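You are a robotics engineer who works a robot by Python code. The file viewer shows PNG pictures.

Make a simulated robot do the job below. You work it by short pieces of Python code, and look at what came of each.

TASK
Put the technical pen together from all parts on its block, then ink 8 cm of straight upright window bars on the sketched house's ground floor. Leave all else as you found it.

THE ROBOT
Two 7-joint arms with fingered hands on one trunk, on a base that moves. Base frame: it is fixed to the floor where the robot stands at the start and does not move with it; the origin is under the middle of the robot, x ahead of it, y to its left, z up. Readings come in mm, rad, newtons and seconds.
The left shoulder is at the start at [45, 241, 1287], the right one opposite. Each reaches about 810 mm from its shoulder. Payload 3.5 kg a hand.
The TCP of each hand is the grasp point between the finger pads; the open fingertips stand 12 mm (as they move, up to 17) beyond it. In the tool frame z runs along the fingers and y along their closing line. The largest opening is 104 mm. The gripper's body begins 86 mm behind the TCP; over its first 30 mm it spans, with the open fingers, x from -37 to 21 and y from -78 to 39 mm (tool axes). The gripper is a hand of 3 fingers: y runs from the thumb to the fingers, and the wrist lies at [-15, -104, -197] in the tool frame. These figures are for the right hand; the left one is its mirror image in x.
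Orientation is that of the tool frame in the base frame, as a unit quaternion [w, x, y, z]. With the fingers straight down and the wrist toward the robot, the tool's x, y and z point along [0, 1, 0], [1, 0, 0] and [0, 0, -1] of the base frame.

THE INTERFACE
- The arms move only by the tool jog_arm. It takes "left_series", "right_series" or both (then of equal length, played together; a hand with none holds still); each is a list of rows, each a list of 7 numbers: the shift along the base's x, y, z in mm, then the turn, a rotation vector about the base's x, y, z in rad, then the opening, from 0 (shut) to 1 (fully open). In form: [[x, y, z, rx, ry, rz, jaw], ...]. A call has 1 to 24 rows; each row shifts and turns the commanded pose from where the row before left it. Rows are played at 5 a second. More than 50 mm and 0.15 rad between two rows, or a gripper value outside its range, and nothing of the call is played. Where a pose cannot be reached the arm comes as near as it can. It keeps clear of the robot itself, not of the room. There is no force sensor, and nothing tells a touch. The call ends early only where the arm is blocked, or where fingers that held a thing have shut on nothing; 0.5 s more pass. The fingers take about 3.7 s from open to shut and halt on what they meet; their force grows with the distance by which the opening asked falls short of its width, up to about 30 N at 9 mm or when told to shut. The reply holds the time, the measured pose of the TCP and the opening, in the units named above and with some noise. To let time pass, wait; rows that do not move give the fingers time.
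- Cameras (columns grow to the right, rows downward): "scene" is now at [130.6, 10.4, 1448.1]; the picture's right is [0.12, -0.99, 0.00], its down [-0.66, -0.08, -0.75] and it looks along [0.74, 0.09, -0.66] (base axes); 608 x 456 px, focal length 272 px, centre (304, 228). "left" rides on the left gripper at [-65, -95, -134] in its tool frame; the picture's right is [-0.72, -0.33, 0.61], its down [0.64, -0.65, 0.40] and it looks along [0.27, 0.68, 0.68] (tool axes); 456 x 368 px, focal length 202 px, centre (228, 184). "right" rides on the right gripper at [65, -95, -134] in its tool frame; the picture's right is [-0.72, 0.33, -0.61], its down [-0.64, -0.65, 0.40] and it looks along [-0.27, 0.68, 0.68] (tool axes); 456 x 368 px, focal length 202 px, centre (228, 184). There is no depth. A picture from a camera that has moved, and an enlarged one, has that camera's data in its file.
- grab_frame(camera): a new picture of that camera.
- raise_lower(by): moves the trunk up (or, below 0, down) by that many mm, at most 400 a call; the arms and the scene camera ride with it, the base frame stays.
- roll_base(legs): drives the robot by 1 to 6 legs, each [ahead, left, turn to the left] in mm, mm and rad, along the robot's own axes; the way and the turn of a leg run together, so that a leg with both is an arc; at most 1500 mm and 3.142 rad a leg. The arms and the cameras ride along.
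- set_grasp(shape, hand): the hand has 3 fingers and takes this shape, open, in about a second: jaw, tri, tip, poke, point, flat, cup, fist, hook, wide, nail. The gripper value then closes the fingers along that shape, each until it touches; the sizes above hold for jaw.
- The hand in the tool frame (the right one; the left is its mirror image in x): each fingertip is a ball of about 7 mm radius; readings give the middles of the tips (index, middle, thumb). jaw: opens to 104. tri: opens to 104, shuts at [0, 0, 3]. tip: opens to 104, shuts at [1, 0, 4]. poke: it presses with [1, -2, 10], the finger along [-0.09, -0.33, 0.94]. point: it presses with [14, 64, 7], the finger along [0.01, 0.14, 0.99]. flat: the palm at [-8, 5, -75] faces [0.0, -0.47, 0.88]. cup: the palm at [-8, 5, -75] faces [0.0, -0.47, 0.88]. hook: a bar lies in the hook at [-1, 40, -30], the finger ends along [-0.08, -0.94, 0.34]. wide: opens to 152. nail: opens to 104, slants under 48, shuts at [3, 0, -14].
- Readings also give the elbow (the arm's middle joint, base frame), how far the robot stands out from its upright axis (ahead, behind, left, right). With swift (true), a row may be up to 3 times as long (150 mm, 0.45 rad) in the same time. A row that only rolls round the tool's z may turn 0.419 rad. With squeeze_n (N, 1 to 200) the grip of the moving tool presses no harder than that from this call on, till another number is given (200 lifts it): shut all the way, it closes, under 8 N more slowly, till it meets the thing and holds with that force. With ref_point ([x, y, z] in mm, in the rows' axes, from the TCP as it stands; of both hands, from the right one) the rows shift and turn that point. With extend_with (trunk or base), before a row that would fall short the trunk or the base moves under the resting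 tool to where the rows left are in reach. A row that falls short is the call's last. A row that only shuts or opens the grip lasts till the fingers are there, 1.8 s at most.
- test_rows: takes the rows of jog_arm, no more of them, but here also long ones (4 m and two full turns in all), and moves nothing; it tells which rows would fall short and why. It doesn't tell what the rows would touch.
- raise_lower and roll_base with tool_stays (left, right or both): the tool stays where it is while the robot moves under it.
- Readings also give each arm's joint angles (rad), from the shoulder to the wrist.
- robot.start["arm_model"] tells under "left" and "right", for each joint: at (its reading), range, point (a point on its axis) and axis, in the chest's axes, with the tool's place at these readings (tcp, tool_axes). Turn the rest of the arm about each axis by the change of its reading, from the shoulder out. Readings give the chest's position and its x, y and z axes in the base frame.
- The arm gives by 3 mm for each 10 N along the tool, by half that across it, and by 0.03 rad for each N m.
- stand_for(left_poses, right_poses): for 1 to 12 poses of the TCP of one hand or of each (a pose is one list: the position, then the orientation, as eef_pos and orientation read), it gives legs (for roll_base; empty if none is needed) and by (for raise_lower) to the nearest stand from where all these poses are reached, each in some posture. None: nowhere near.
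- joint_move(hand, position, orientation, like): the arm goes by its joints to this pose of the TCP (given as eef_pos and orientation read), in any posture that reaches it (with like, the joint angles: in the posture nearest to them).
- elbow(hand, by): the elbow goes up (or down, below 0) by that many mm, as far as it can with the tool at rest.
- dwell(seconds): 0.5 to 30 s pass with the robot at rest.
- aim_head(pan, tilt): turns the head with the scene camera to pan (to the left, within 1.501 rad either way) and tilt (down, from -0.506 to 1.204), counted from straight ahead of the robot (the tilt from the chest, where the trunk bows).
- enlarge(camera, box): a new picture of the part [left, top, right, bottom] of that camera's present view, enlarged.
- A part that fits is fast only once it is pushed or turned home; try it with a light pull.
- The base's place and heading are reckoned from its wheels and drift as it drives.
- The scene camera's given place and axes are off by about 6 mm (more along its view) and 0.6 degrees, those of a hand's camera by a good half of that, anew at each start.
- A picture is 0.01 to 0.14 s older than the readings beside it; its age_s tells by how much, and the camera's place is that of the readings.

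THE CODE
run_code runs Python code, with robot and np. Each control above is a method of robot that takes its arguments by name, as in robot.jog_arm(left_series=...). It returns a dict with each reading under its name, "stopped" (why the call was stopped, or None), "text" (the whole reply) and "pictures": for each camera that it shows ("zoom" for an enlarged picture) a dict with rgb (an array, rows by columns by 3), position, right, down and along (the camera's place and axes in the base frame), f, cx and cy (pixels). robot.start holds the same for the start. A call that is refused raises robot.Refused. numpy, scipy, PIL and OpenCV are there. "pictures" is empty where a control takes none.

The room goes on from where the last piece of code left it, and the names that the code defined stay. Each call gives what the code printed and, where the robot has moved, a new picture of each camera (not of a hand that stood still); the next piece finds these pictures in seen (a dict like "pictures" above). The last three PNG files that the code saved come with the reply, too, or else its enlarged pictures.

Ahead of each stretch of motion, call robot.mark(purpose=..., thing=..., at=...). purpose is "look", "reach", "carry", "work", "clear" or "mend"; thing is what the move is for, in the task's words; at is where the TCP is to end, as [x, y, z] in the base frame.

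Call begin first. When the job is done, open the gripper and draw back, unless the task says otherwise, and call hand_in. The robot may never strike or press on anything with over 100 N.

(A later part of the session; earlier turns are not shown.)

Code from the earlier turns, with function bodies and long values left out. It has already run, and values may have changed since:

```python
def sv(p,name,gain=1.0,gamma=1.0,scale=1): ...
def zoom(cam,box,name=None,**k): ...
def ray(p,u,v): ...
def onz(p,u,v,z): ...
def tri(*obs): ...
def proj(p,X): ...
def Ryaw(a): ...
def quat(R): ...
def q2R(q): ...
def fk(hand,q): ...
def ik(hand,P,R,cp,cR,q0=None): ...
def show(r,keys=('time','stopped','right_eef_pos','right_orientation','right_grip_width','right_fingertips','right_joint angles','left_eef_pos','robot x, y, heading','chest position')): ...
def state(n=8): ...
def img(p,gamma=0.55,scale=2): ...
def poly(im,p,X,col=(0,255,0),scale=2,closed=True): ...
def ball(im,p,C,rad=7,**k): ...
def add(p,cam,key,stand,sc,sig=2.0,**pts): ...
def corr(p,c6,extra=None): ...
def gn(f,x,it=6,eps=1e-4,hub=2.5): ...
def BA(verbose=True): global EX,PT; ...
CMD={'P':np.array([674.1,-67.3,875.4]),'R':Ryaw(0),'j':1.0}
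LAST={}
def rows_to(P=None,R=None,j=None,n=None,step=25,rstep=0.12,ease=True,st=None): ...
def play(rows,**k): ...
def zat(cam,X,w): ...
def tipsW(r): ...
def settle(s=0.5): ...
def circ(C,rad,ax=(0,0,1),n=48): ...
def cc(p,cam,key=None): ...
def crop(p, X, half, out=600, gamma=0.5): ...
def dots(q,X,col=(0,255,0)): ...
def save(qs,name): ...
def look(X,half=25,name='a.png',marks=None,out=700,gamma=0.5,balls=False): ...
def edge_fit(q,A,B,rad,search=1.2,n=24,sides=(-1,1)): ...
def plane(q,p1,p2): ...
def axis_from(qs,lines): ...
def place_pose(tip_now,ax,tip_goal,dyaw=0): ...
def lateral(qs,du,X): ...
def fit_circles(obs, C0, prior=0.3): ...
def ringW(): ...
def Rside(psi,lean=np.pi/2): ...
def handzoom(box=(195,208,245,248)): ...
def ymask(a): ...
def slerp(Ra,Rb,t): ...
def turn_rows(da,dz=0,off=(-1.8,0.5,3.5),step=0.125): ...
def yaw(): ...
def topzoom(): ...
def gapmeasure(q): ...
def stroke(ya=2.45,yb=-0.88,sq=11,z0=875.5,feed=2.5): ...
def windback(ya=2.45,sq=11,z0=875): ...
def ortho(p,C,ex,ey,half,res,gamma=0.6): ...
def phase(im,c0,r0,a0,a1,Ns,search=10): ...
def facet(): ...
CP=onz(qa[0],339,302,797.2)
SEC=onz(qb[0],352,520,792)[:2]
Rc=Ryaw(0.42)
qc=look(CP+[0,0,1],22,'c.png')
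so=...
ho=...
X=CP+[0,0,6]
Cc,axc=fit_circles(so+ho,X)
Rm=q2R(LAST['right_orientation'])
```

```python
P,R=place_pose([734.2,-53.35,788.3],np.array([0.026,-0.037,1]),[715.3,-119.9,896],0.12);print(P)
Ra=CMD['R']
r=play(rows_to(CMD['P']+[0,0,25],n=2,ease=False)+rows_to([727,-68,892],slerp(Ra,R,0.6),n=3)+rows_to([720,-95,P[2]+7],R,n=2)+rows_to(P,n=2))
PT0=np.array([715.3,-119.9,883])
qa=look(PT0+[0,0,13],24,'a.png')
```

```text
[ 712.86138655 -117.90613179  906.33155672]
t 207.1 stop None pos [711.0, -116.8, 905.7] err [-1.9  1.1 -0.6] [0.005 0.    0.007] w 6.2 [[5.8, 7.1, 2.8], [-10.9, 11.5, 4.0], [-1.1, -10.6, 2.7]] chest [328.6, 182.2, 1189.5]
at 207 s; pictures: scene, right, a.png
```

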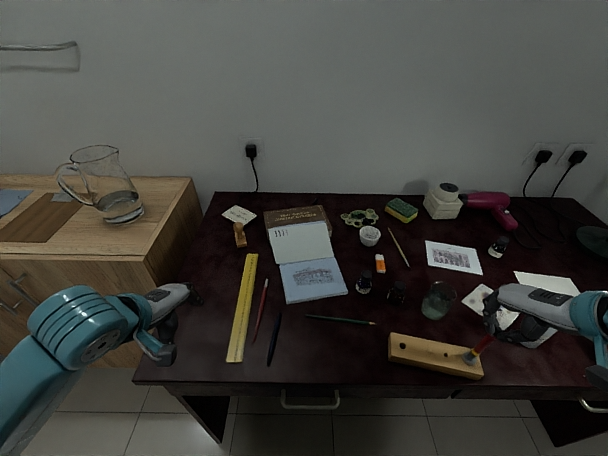

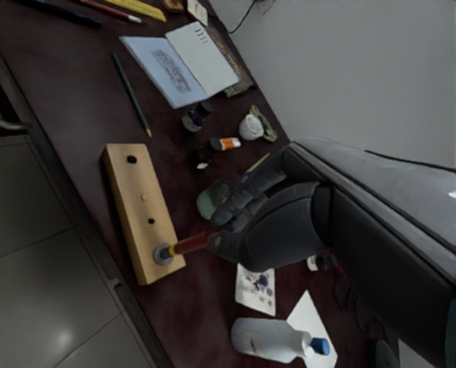

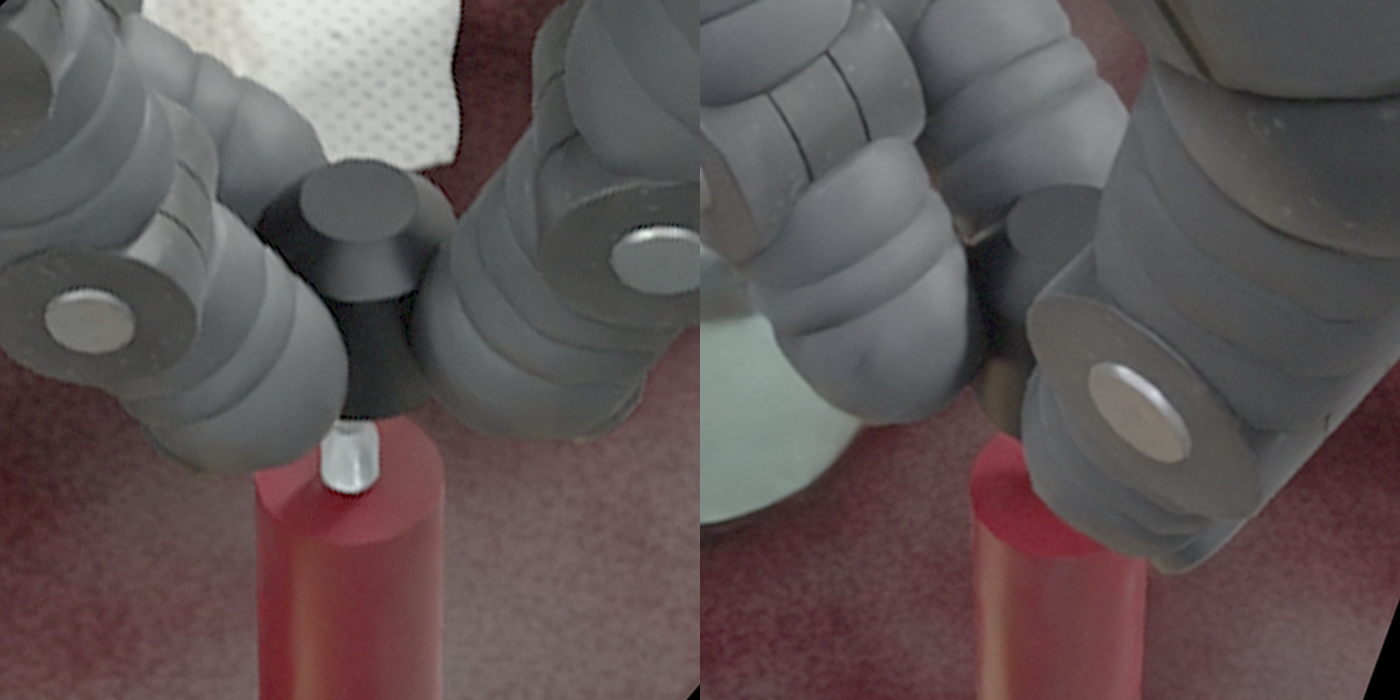

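```python
d=lateral(qa,[-9,-7],PT0);print(d)
r=play(rows_to(CMD['P']+d+[0,0,-5.5],n=2))
qa=look(PT0+[0,0,9],20,'a.png')
```

```text
[0.43816896 0.45102583 0.        ]
t 207.8 stop None pos [712.8, -116.0, 898.8] err [-0.5  1.5 -2. ] [0.003 0.001 0.009] w 5.2 [[5.8, 7.1, 2.8], [-10.9, 11.5, 4.0], [0.4, -10.6, 2.7]] chest [328.6, 182.3, 1189.4]
at 208 s; pictures: scene, right, a.png
```

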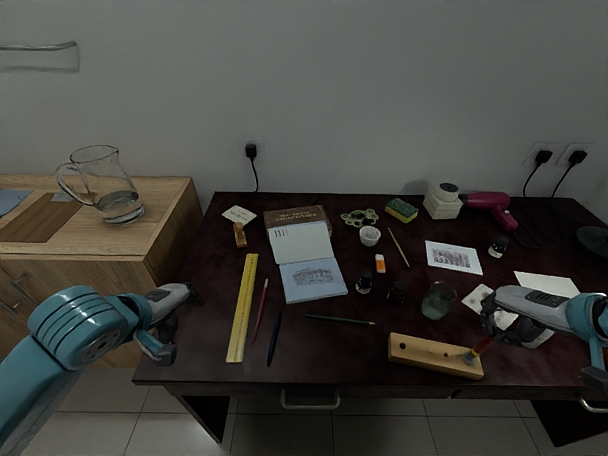

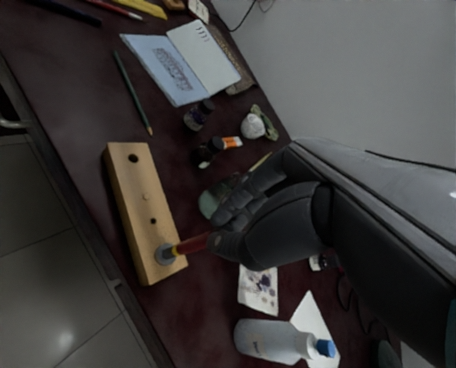

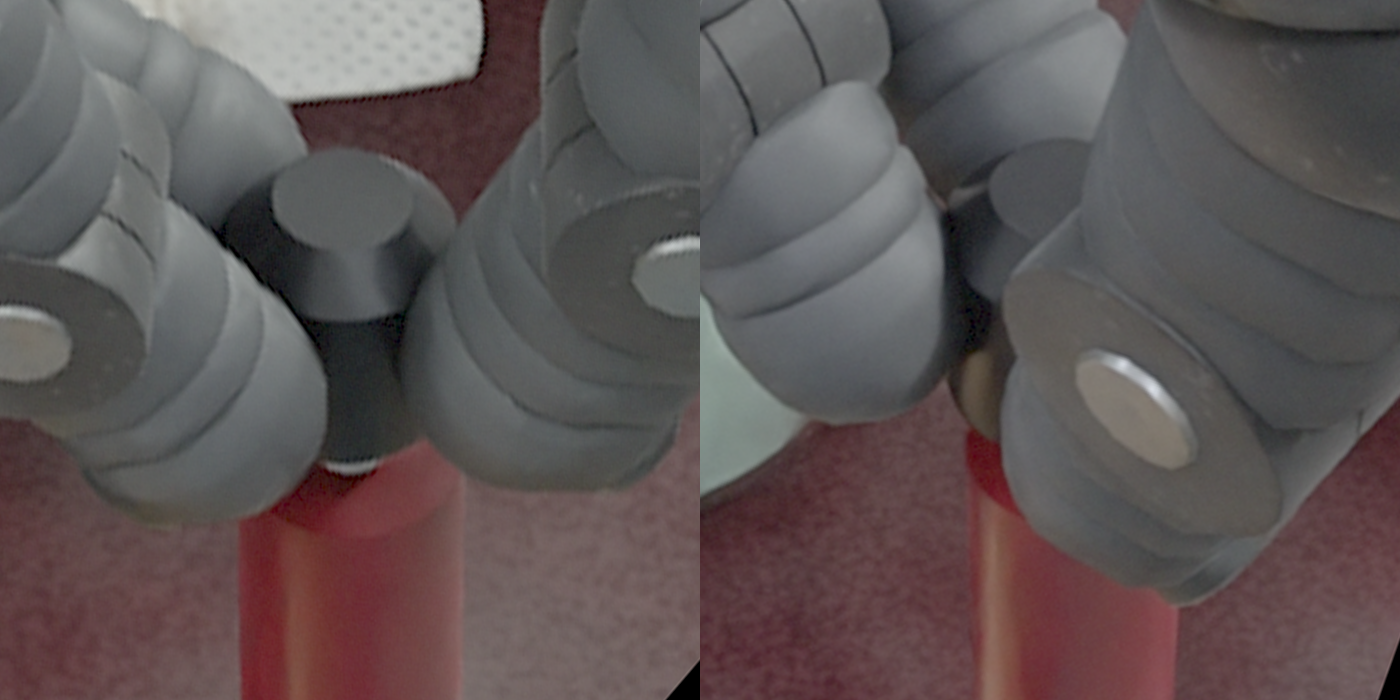

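```python
d=lateral(qa,[9,15],PT0);print(d)
robot.mark(purpose='work',thing='push the dark end cap home on the barrel',at=[713,-117,892])
r=play(rows_to(CMD['P']+d+[0,0,-0.5],n=1)+rows_to(CMD['P']+[0,0,-3.8],n=2))
qa=look(PT0+[0,0,9],20,'a.png')
```

```text
[ 0.10819749 -0.91531424  0.        ]
t 208.7 stop None pos [713.5, -118.2, 894.6] err [ 0.1  0.2 -1.9] [0.003 0.001 0.009] w 5.2 [[5.8, 7.1, 2.8], [-10.9, 11.5, 4.0], [0.4, -10.6, 2.7]] chest [328.6, 182.2, 1189.4]
at 209 s; pictures: scene, right, a.png
```

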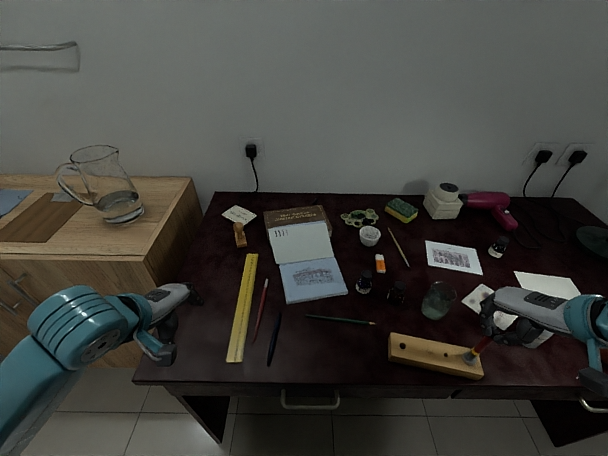

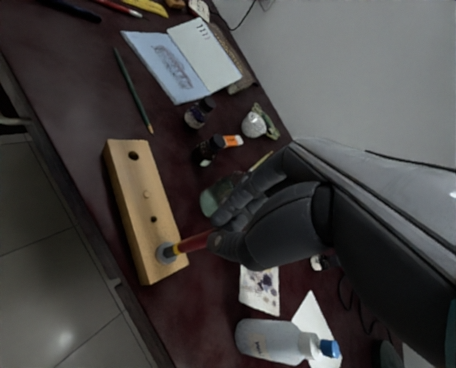

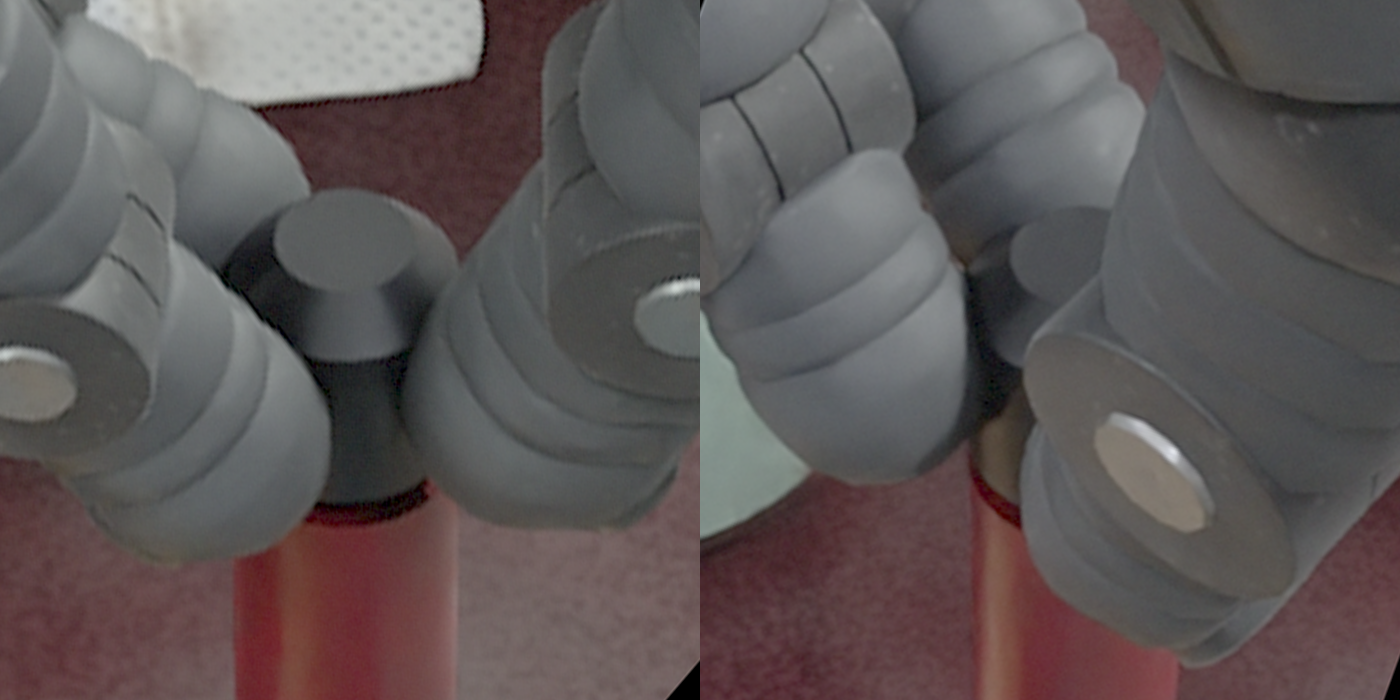

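```python
Pseat=CMD['P']+[-0.4,0.2,-2.0]
r=play(rows_to(Pseat+[0,0,-5],n=4,ease=False),squeeze_n=10)
qa=look(PT0+[0,0,7],20,'a.png')
qb=look([*SEC,845],60,'b.png')
```

```text
t 209.9 stop None pos [712.3, -116.4, 892.6] err [-0.7  1.8  3.1] [ 0.004 -0.006  0.009] w 4.2 [[4.7, 4.7, 3.7], [-11.1, 9.9, 3.6], [-1.9, -10.2, 3.1]] chest [328.4, 183.4, 1189.5]
at 210 s; pictures: scene, a.png, b.png
```

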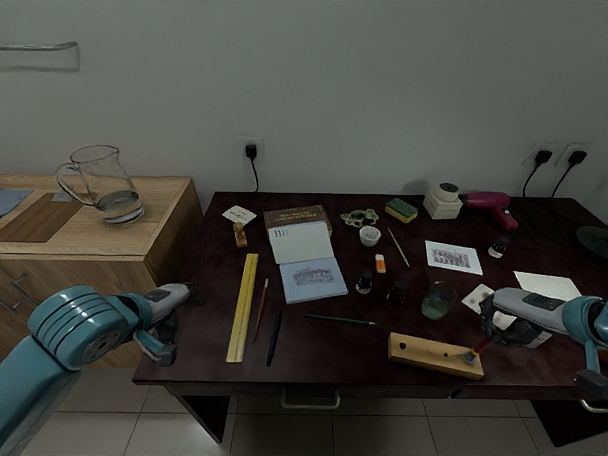

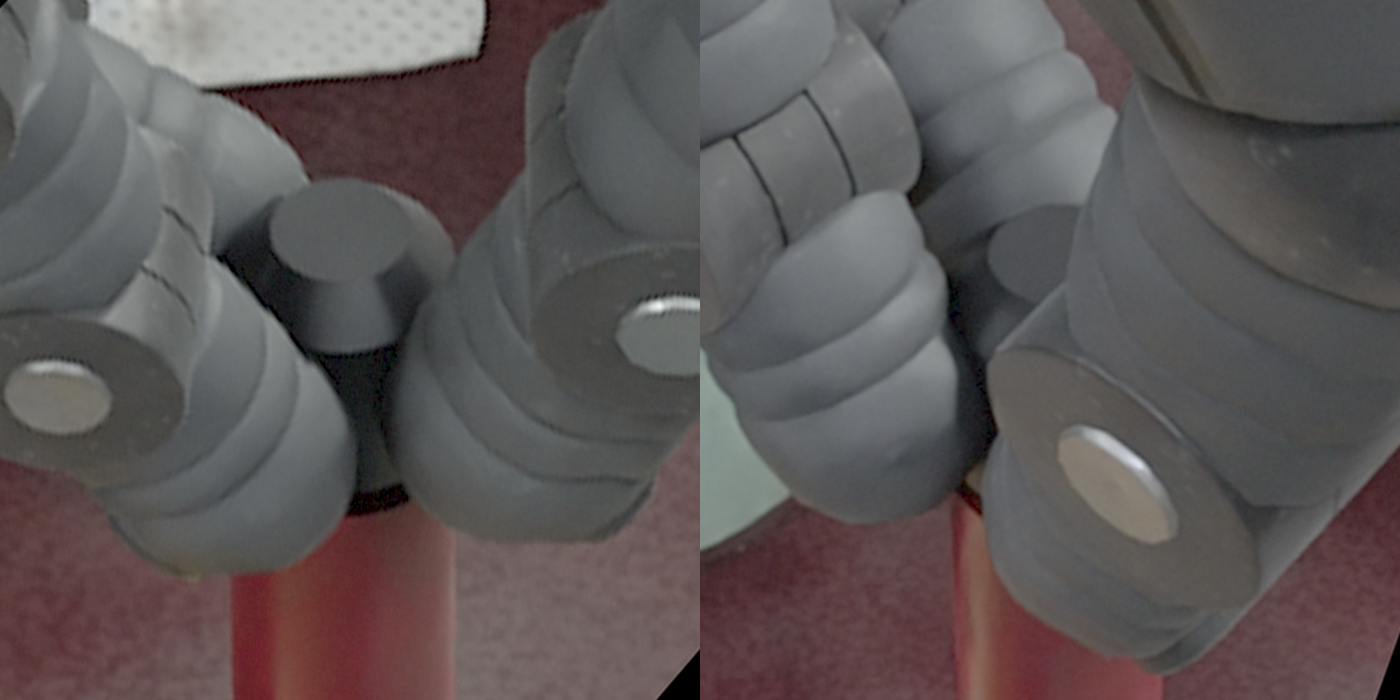

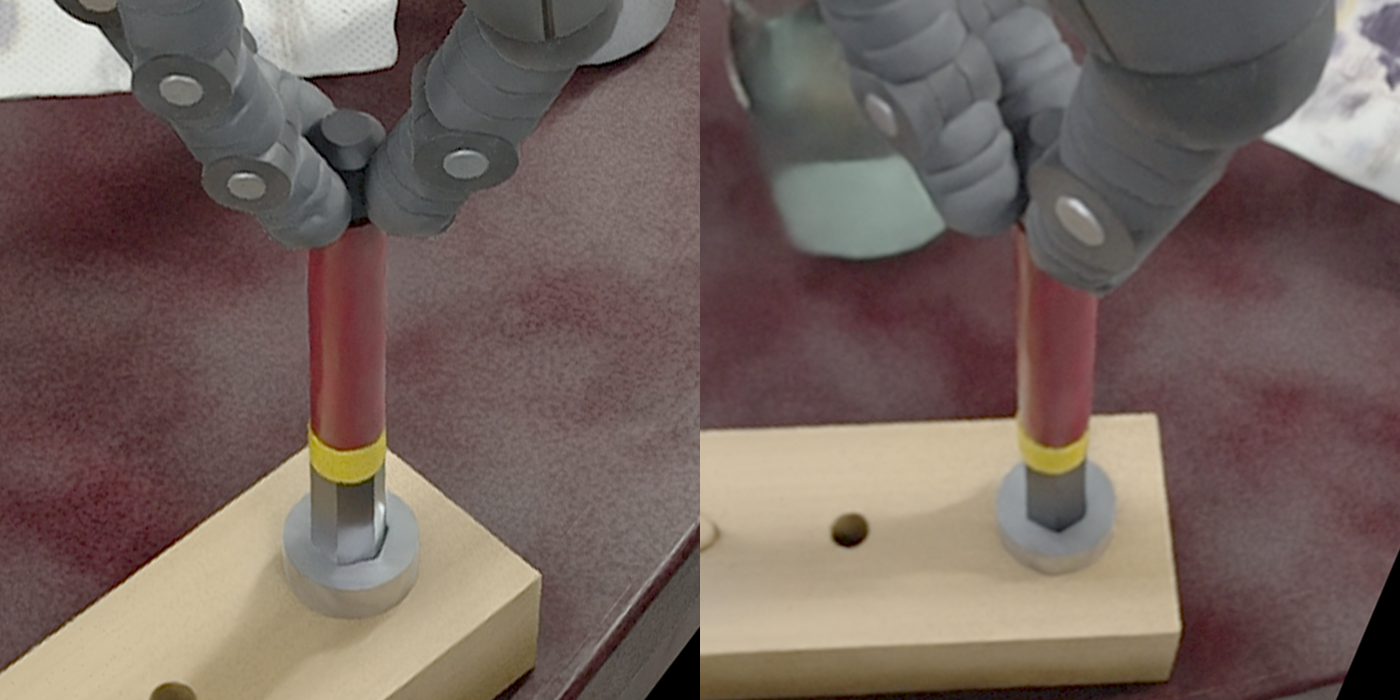

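```python
r=play(rows_to(Pseat+[-0.5,-0.8,-9.5],n=3,ease=False))
qa=look(PT0+[0,0,7],20,'a.png')
qb=look([*SEC,845],60,'b.png')
```

```text
t 211.0 stop None pos [712.6, -117.3, 886.8] err [0.1 1.7 1.8] [ 0.001 -0.006  0.007] w 4.2 [[4.8, 2.9, 2.4], [-10.3, 11.3, 2.8], [0.8, -9.0, 3.1]] chest [328.6, 183.2, 1189.4]
at 211 s; pictures: scene, right, a.png, b.png
```

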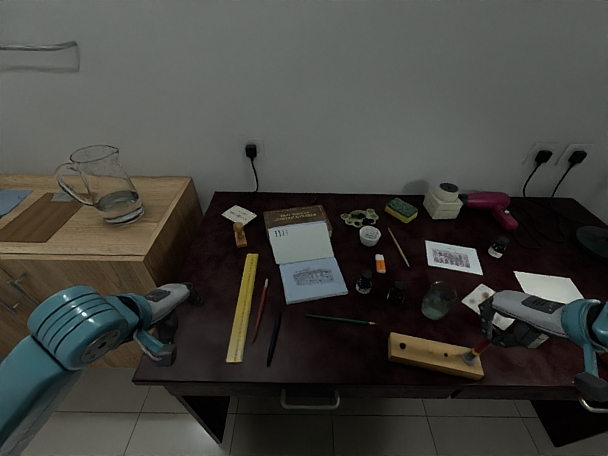

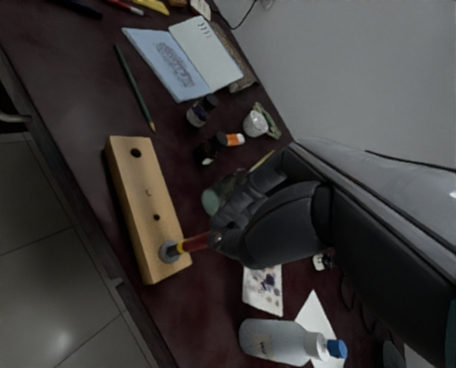

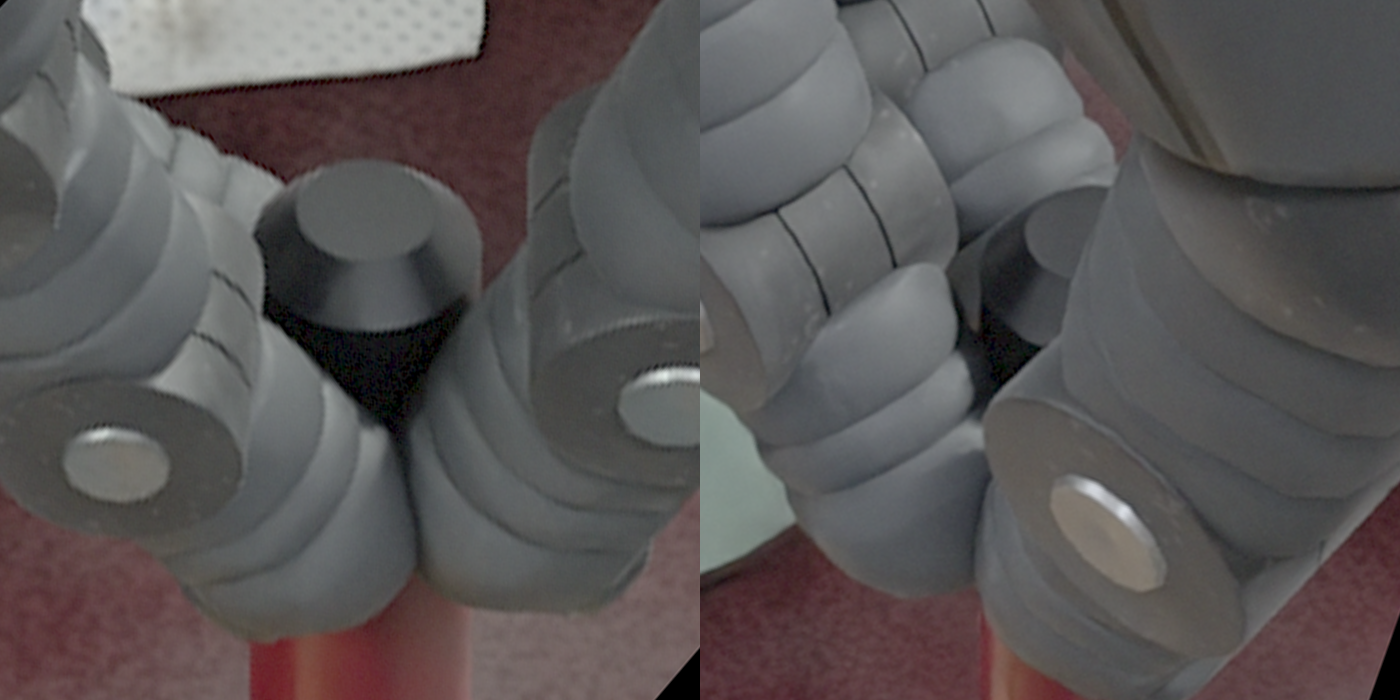

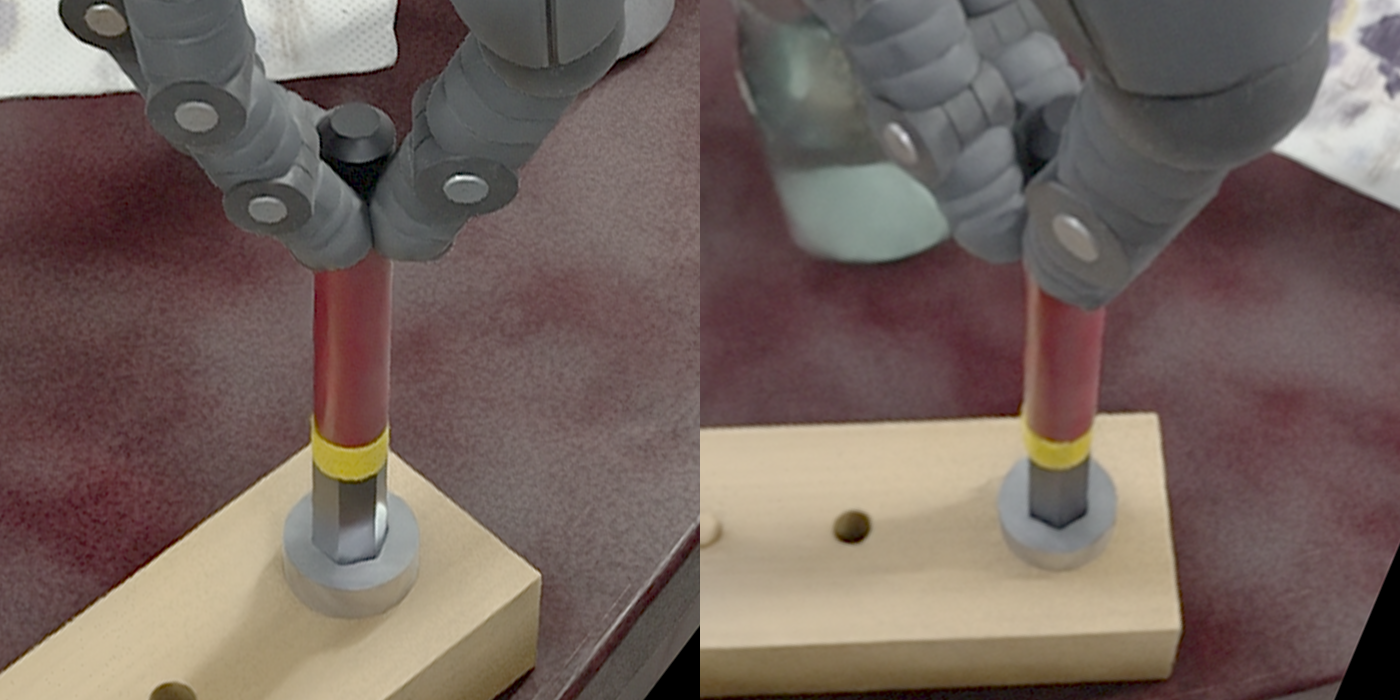

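```python
robot.mark(purpose='work',thing='screw the dark end cap onto the barrel',at=[715,-120,895])
r=play(rows_to(CMD['P']+[1.0,0,2.5],None,0.06,n=1)+rows_to(j=0.2,n=1))
qa=look(PT0+[0,0,5],14,'a.png',gamma=0.42)
r=play(rows_to([715.2,-119.8,896.5],Ryaw(0.66),n=2)+rows_to(None,Ryaw(2.33),0.18,n=6,ease=False)+rows_to([716.0,-120.5,896.5],Ryaw(2.45),n=1))
qb=look(PT0+[0,0,5],14,'b.png',gamma=0.42)
qc=look(PT0+[0,0,9],30,'c.png',balls=True)
```

```text
t 212.5 stop None pos [713.2, -118.8, 886.2] err [-0.3  0.2 -1.3] [ 0.002 -0.     0.006] w 21.2 [[5.8, 17.3, 3.9], [-10.6, 17.3, 3.6], [0.9, -18.5, 3.0]] chest [328.9, 183.0, 1189.5]
t 214.8 stop None pos [713.9, -120.8, 895.2] err [-2.1 -0.3 -1.3] [0.006 0.001 0.005] w 19.4 [[6.1, 16.0, 3.5], [-11.0, 16.6, 3.7], [0.4, -16.9, 2.8]] chest [328.6, 184.5, 1188.2]
at 215 s; pictures: scene, right, a.png, b.png, c.png
```

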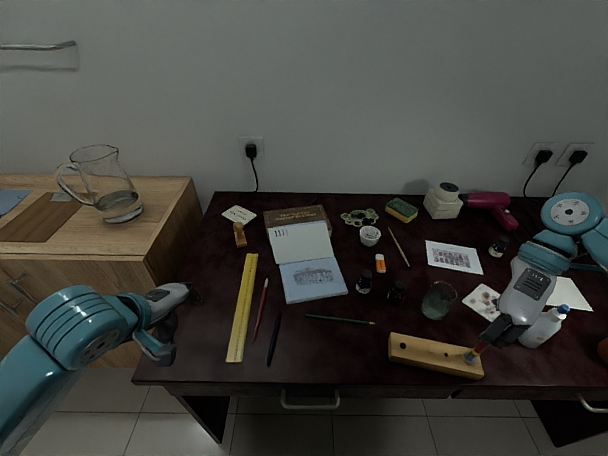

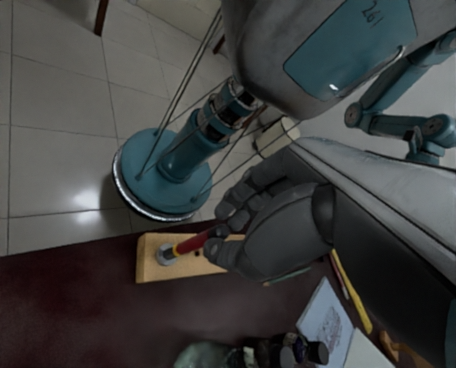

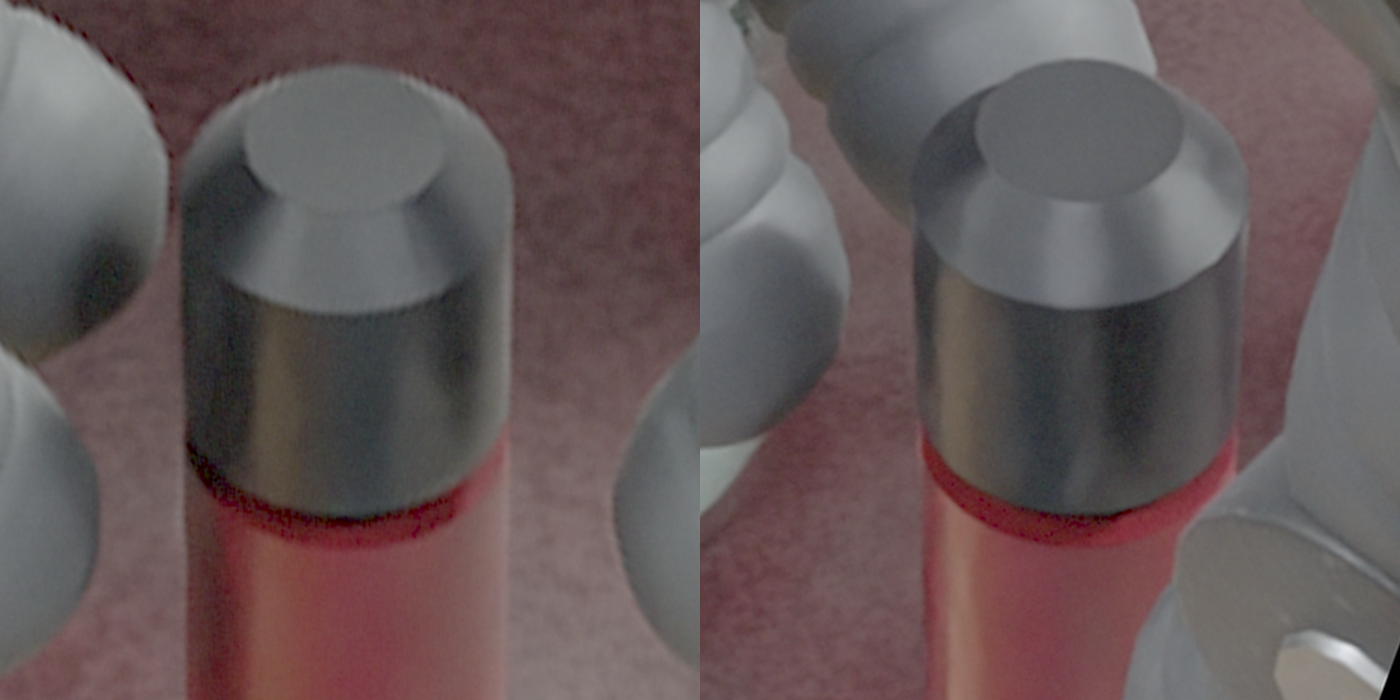

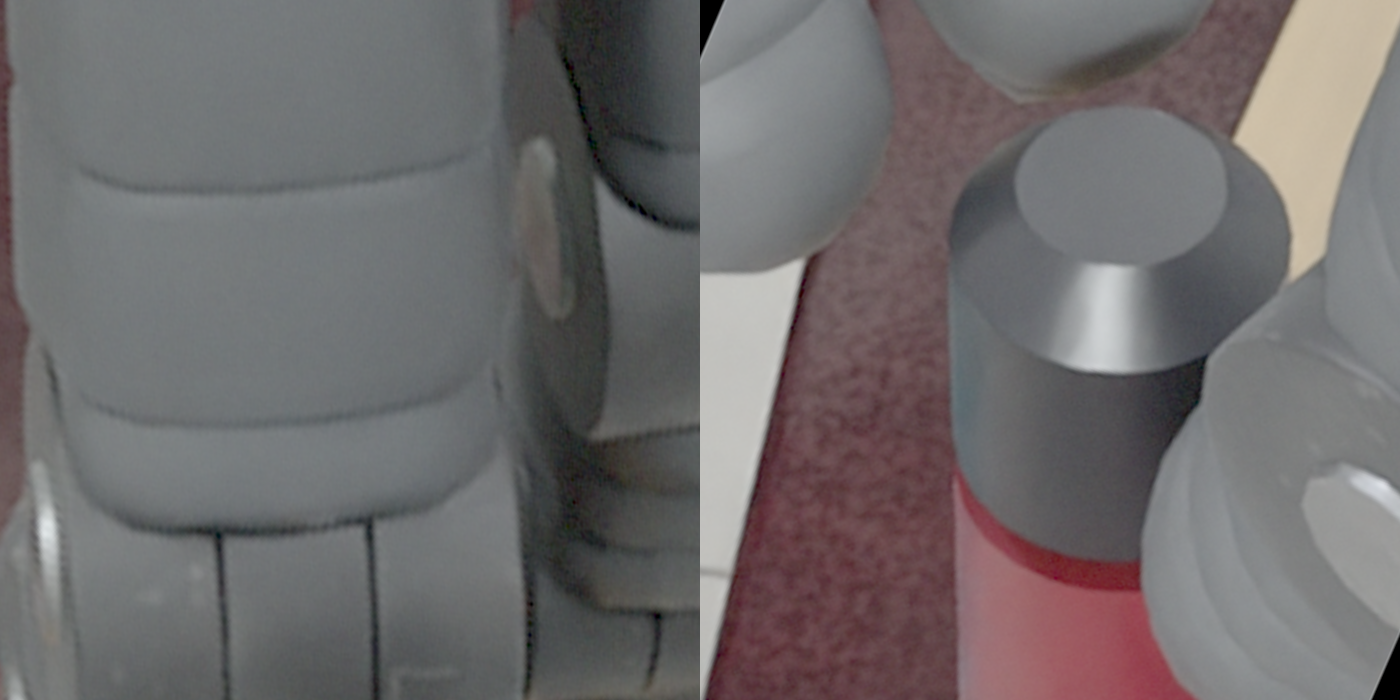

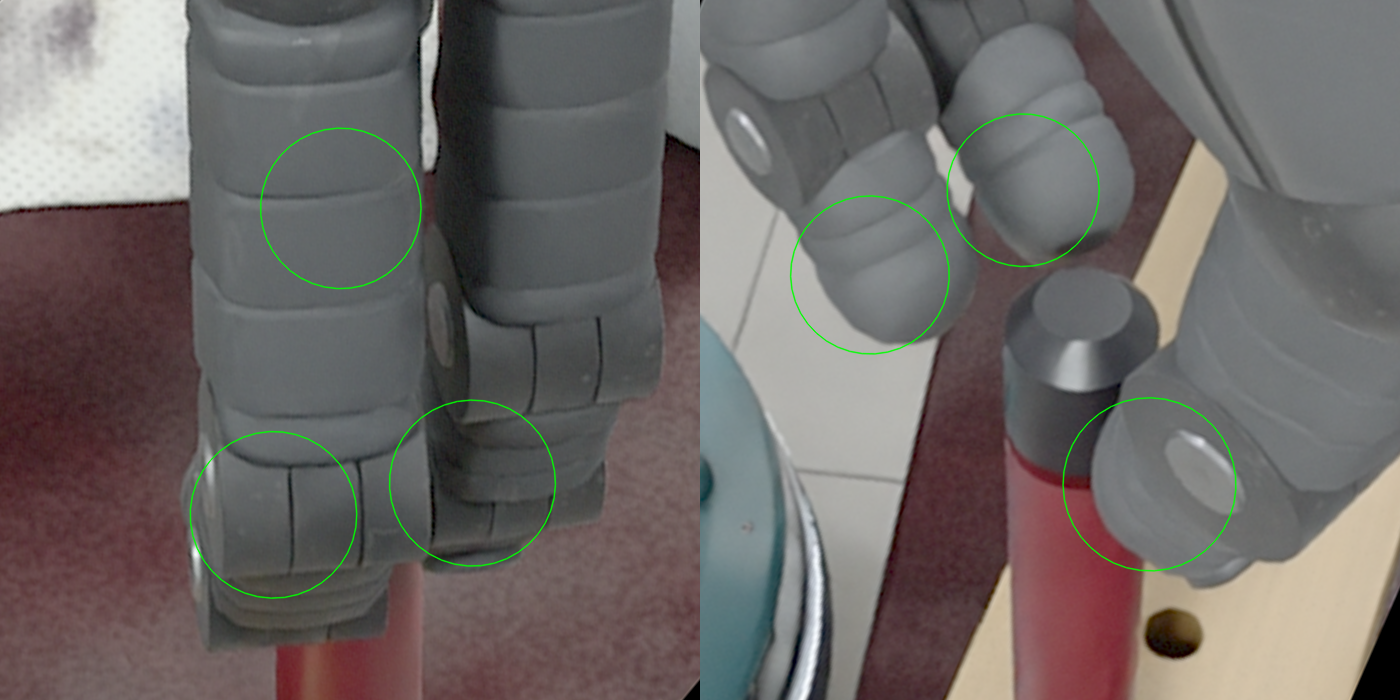

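```python
import inspect
print(CMD)
print({k:v for k,v in LAST.items() if k not in('pictures','text')})
qs=look(PT0+np.array([0,0,5]),14,gamma=0.42)
```

```text
{'P': array([ 716. , -120.5,  896.5]), 'R': array([[-0.6377647 , -0.77023125,  0.        ],
       [-0.77023125,  0.6377647 ,  0.        ],
       [ 0.        ,  0.        , -1.        ]]), 'j': 0.18}
{'stopped': None, 'time': 214.8, 'left_eef_pos': [665.3, 443.1, 868.0], 'left_orientation': [0.0, 0.706, 0.708, 0.001], 'left_grip_width': 103.5, 'left_shape': 'jaw', 'left_fingertips': [[-5.8, 58.5, 3.0], [11.6, 58.8, 4.2], [-0.7, -58.8, 2.2]], 'left_joint angles': [0.049, 0.604, -0.131, 2.473, 0.335, -1.599, 0.538], 'left_elbow': [354.1, 591.1, 933.6], 'right_eef_pos': [713.9, -120.8, 895.2], 'right_orientation': [0.001, -0.428, 0.904, 0.003], 'right_grip_width': 19.4, 'right_shape': 'jaw', 'right_fingertips': [[6.1, 16.0, 3.5], [-11.0, 16.6, 3.7], [0.4, -16.9, 2.8]], 'right_joint angles': [1.162, 0.86, -1.009, 1.408, 1.817, -1.881, -1.899], 'right_elbow': [544.5, -268.9, 1084.9], "right joints allow a turn about the tool's z of": [4.363, -1.396], 'trunk travel left (down, up)': [-283.0, 471.0], 'robot x, y, heading': [277.0, 181.4, 0.002], 'stands out': [584.0, 240.0, 480.0, 526.0], 'chest position': [328.6, 184.5, 1188.2], 'chest axes': [[0.9898, 0.002, -0.1421], [-0.0021, 1.0, 0.0], [0.1421, 0.0003, 0.9899]], 'head pan, tilt': [0.117, 0.724]}
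at 215 s; pictures: a.png
```

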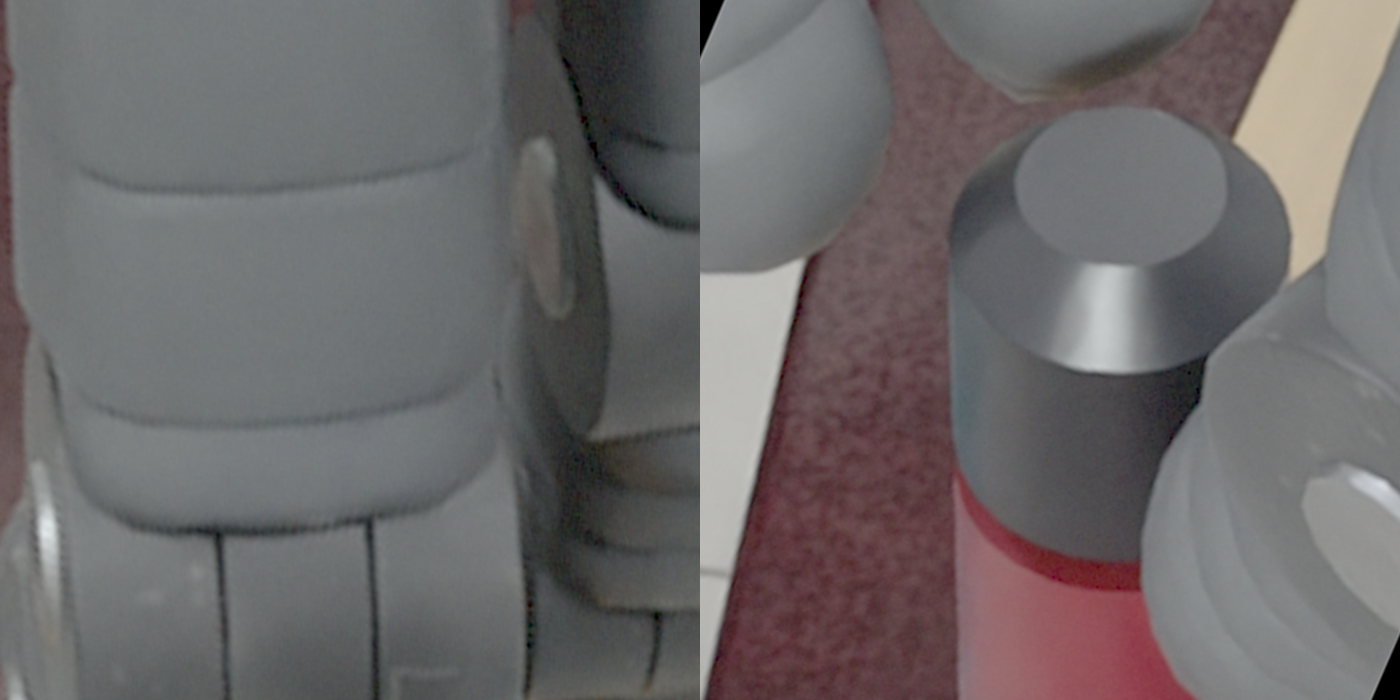

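```python
robot.mark(purpose='work',thing='screw the dark end cap onto the barrel',at=[715.1,-119.5,894])
blk0=zoom('scene',[290,280,450,400])
r=play(rows_to([716.0,-120.5,895.5],None,0.13,n=1)+rows_to(j=0,n=1),squeeze_n=8)
r=play(rows_to([715.3,-120.0,893.5],Ryaw(2.33),n=1)+rows_to(None,Ryaw(0.85),n=7,ease=False)+rows_to([715.1,-119.5,893.2],Ryaw(0.71),n=1))
qs=look(PT0+np.array([0,0,5]),14,gamma=0.42)
q2=look(np.array([714.8,-119.4,803]),25,name='b.png',gamma=0.5)
```

```text
t 216.5 stop None pos [714.7, -119.9, 894.4] err [-1.3  0.6 -1.1] [0.001 0.003 0.001] w 5.7 [[6.1, 9.9, 3.7], [-11.1, 7.4, 3.7], [0.2, -13.0, 3.5]] chest [328.6, 184.6, 1188.2]
t 218.8 stop None pos [714.0, -118.6, 893.1] err [-1.1  0.9 -0.1] [ 0.003 -0.003  0.002] w 5.1 [[6.5, 7.8, 4.9], [-10.7, 7.3, 4.2], [0.6, -12.0, 3.2]] chest [328.4, 183.1, 1188.3]
at 219 s; pictures: scene, right, a.png, b.png
```

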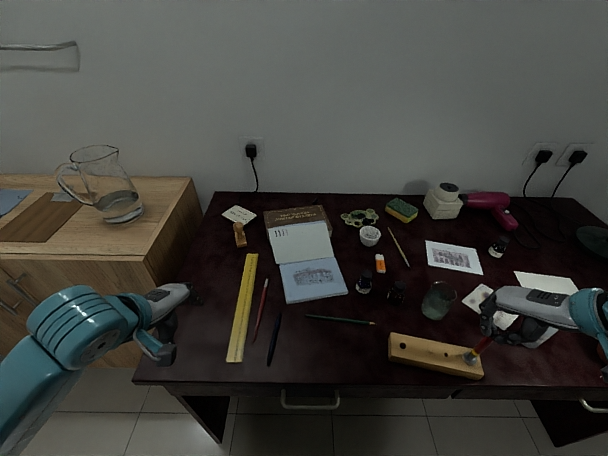

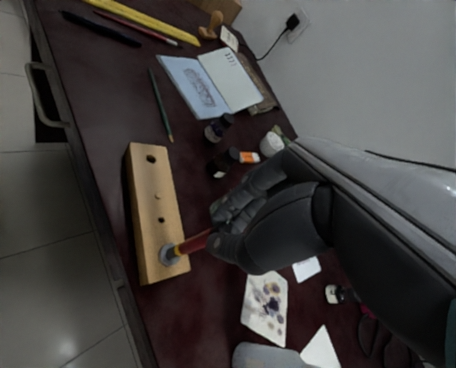

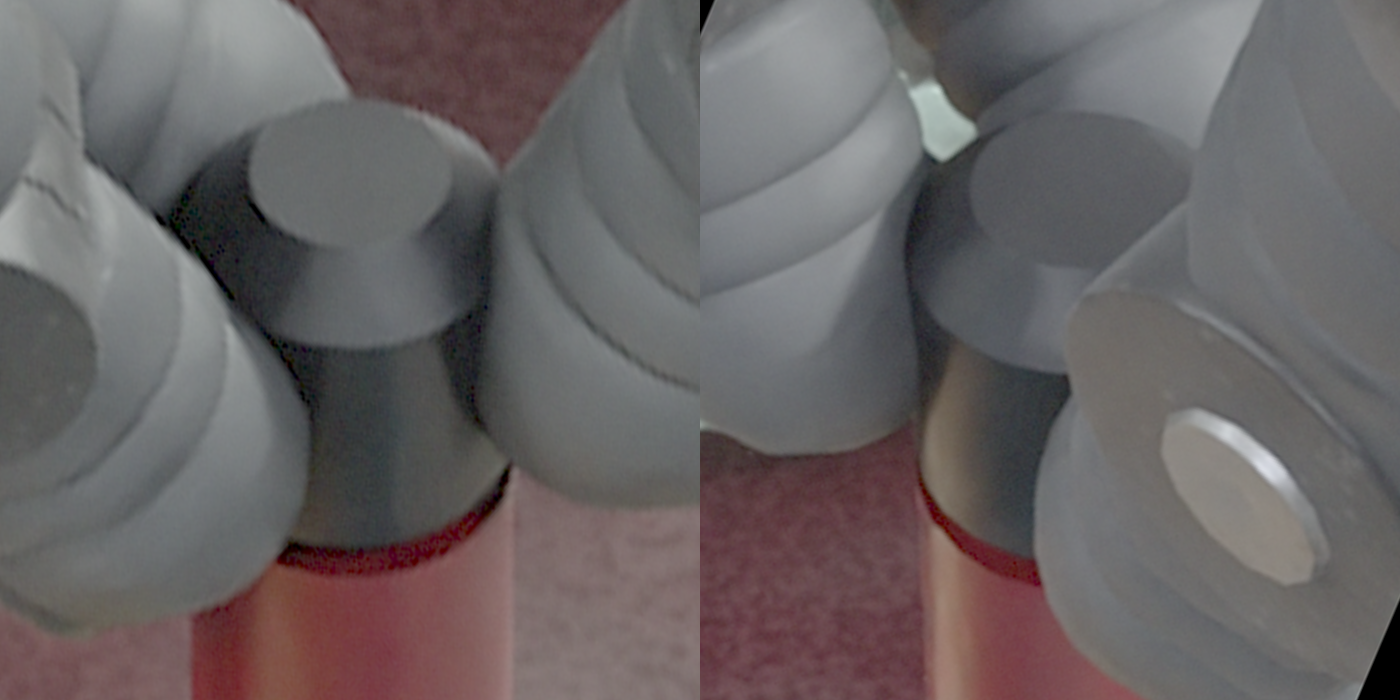

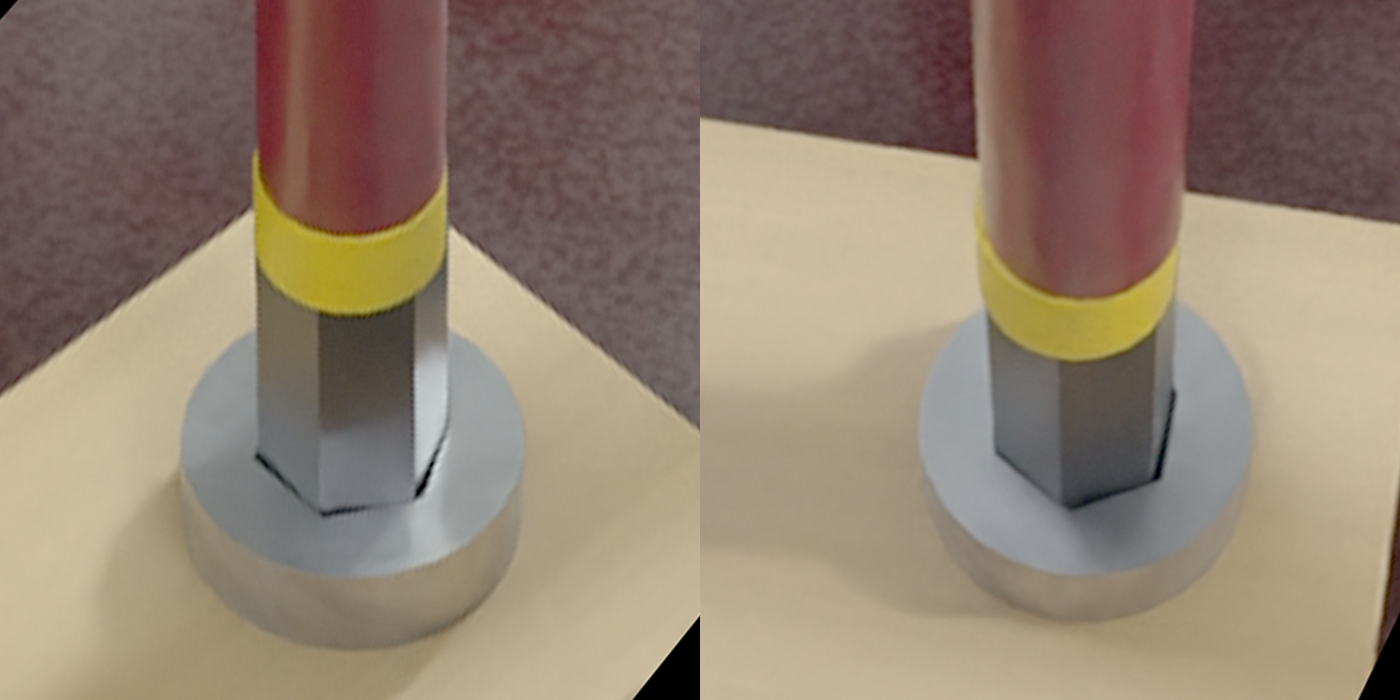

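```python
def band(q,u0=None,w=12):
    a=q['clean'].astype(float)
    if u0 is None: u0=350
    pr=a[470:640,u0-w:u0+w].mean(1)
    for i in range(0,170,4): print(470+i,pr[i].round(),end=' | ')
    print()
band(qs[0])
capq=[qs]
def capcycle(sq=8,z0=895.3,feed=2.0):
    r=play(rows_to(None,Ryaw(-0.88),n=8,ease=False))
    if r['stopped']: return r
    r=play(rows_to(CMD['P']+[0,0,2],None,0.06,n=1)+rows_to(j=0.2,n=1)+rows_to(None,Ryaw((yaw()+2.45)/2),n=5,ease=False)+rows_to(None,Ryaw(2.33),0.17,n=5,ease=False)+rows_to([716.0,-120.5,z0],Ryaw(2.45),0.13,n=1)+rows_to(j=0,n=1),squeeze_n=sq)
    if r['stopped']: return r
    return play(rows_to([715.3,-120.0,z0-feed],Ryaw(2.33),n=1)+rows_to(None,Ryaw(0.85),n=7,ease=False)+rows_to([715.1,-119.5,z0-feed-0.3],Ryaw(0.71),n=1))
r=capcycle()
qs=look(PT0+np.array([0,0,5]),14,gamma=0.42);capq.append(qs);band(qs[0])
q2=look(np.array([714.8,-119.4,803]),25,name='b.png',gamma=0.5)
```

```text
470 [58. 61. 59.] | 474 [57. 60. 59.] | 478 [55. 59. 59.] | 482 [57. 60. 59.] | 486 [57. 61. 60.] | 490 [58. 61. 60.] | 494 [58. 61. 59.] | 498 [59. 60. 59.] | 502 [61. 61. 63.] | 506 [61. 61. 62.] | 510 [63. 64. 62.] | 514 [65. 64. 64.] | 518 [64. 63. 63.] | 522 [63. 63. 64.] | 526 [62. 61. 63.] | 530 [62. 62. 62.] | 534 [62. 62. 61.] | 538 [62. 62. 60.] | 542 [58. 59. 57.] | 546 [50. 46. 44.] | 550 [47. 22. 21.] | 554 [58. 11. 20.] | 558 [72. 17. 28.] | 562 [82. 24. 32.] | 566 [87. 32. 35.] | 570 [87. 18. 22.] | 574 [96. 39. 41.] | 578 [110.  54.  57.] | 582 [119.  64.  68.] | 586 [120.  63.  66.] | 590 [120.  61.  64.] | 594 [121.  61.  66.] | 598 [120.  60.  63.] | 602 [121.  61.  64.] | 606 [120.  59.  62.] | 610 [119.  62.  65.] | 614 [119.  60.  62.] | 618 [119.  59.  61.] | 622 [120.  59.  62.] | 626 [120.  59.  63.] | 630 [120.  62.  62.]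 | 634 [120.  62.  62.] | 638 [120.  60.  63.] | 
t 220.8 stop None pos [714.9, -119.1, 893.0] err [-0.2  0.4 -0.2] [ 0.007 -0.008  0.003] w 5.2 [[6.5, 7.8, 4.9], [-10.7, 7.3, 4.2], [0.6, -12.0, 3.2]] chest [328.3, 183.0, 1187.9]
t 225.9 stop None pos [714.7, -119.4, 894.6] err [-1.3  1.1 -0.7] [ 0.004 -0.005  0.003] w 2.4 [[5.4, 10.4, 5.1], [-10.7, 7.3, 4.2], [-0.3, -11.5, 3.2]] chest [328.3, 182.9, 1188.7]
t 228.2 stop None pos [714.8, -118.4, 892.8] err [-0.3  1.1 -0.2] [ 0.002 -0.001 -0.001] w 2.7 [[5.7, 9.7, 4.1], [-10.7, 7.3, 4.2], [-2.3, -10.2, 3.9]] chest [328.2, 183.1, 1188.6]
470 [58. 64. 67.] | 474 [59. 65. 68.] | 478 [58. 64. 67.] | 482 [58. 63. 66.] | 486 [58. 64. 66.] | 490 [57. 63. 65.] | 494 [59. 64. 66.] | 498 [62. 68. 68.] | 502 [61. 67. 67.] | 506 [60. 66. 67.] | 510 [61. 68. 69.] | 514 [60. 66. 68.] | 518 [60. 66. 65.] | 522 [61. 68. 67.] | 526 [60. 65. 66.] | 530 [61. 65. 67.] | 534 [60. 64. 67.] | 538 [62. 64. 68.] | 542 [61. 64. 68.] | 546 [61. 65. 69.] | 550 [62. 66. 68.] | 554 [62. 65. 68.] | 558 [60. 65. 68.] | 562 [60. 65. 68.] | 566 [56. 62. 63.] | 570 [54. 54. 54.] | 574 [55. 36. 36.] | 578 [67. 21. 24.] | 582 [79. 25. 27.] | 586 [88. 26. 27.] | 590 [98. 28. 35.] | 594 [114.  49.  57.] | 598 [126.  65.  73.] | 602 [128.  66.  74.] | 606 [127.  63.  71.] | 610 [126.  62.  70.] | 614 [126.  62.  70.] | 618 [124.  63.  68.] | 622 [123.  61.  69.] | 626 [122.  62.  70.] | 630 [122.  62.  69.] | 634 [122.  63.  69.] | 638 [122.  62.  68.] |
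at 228 s; pictures: scene, a.png, b.png
```

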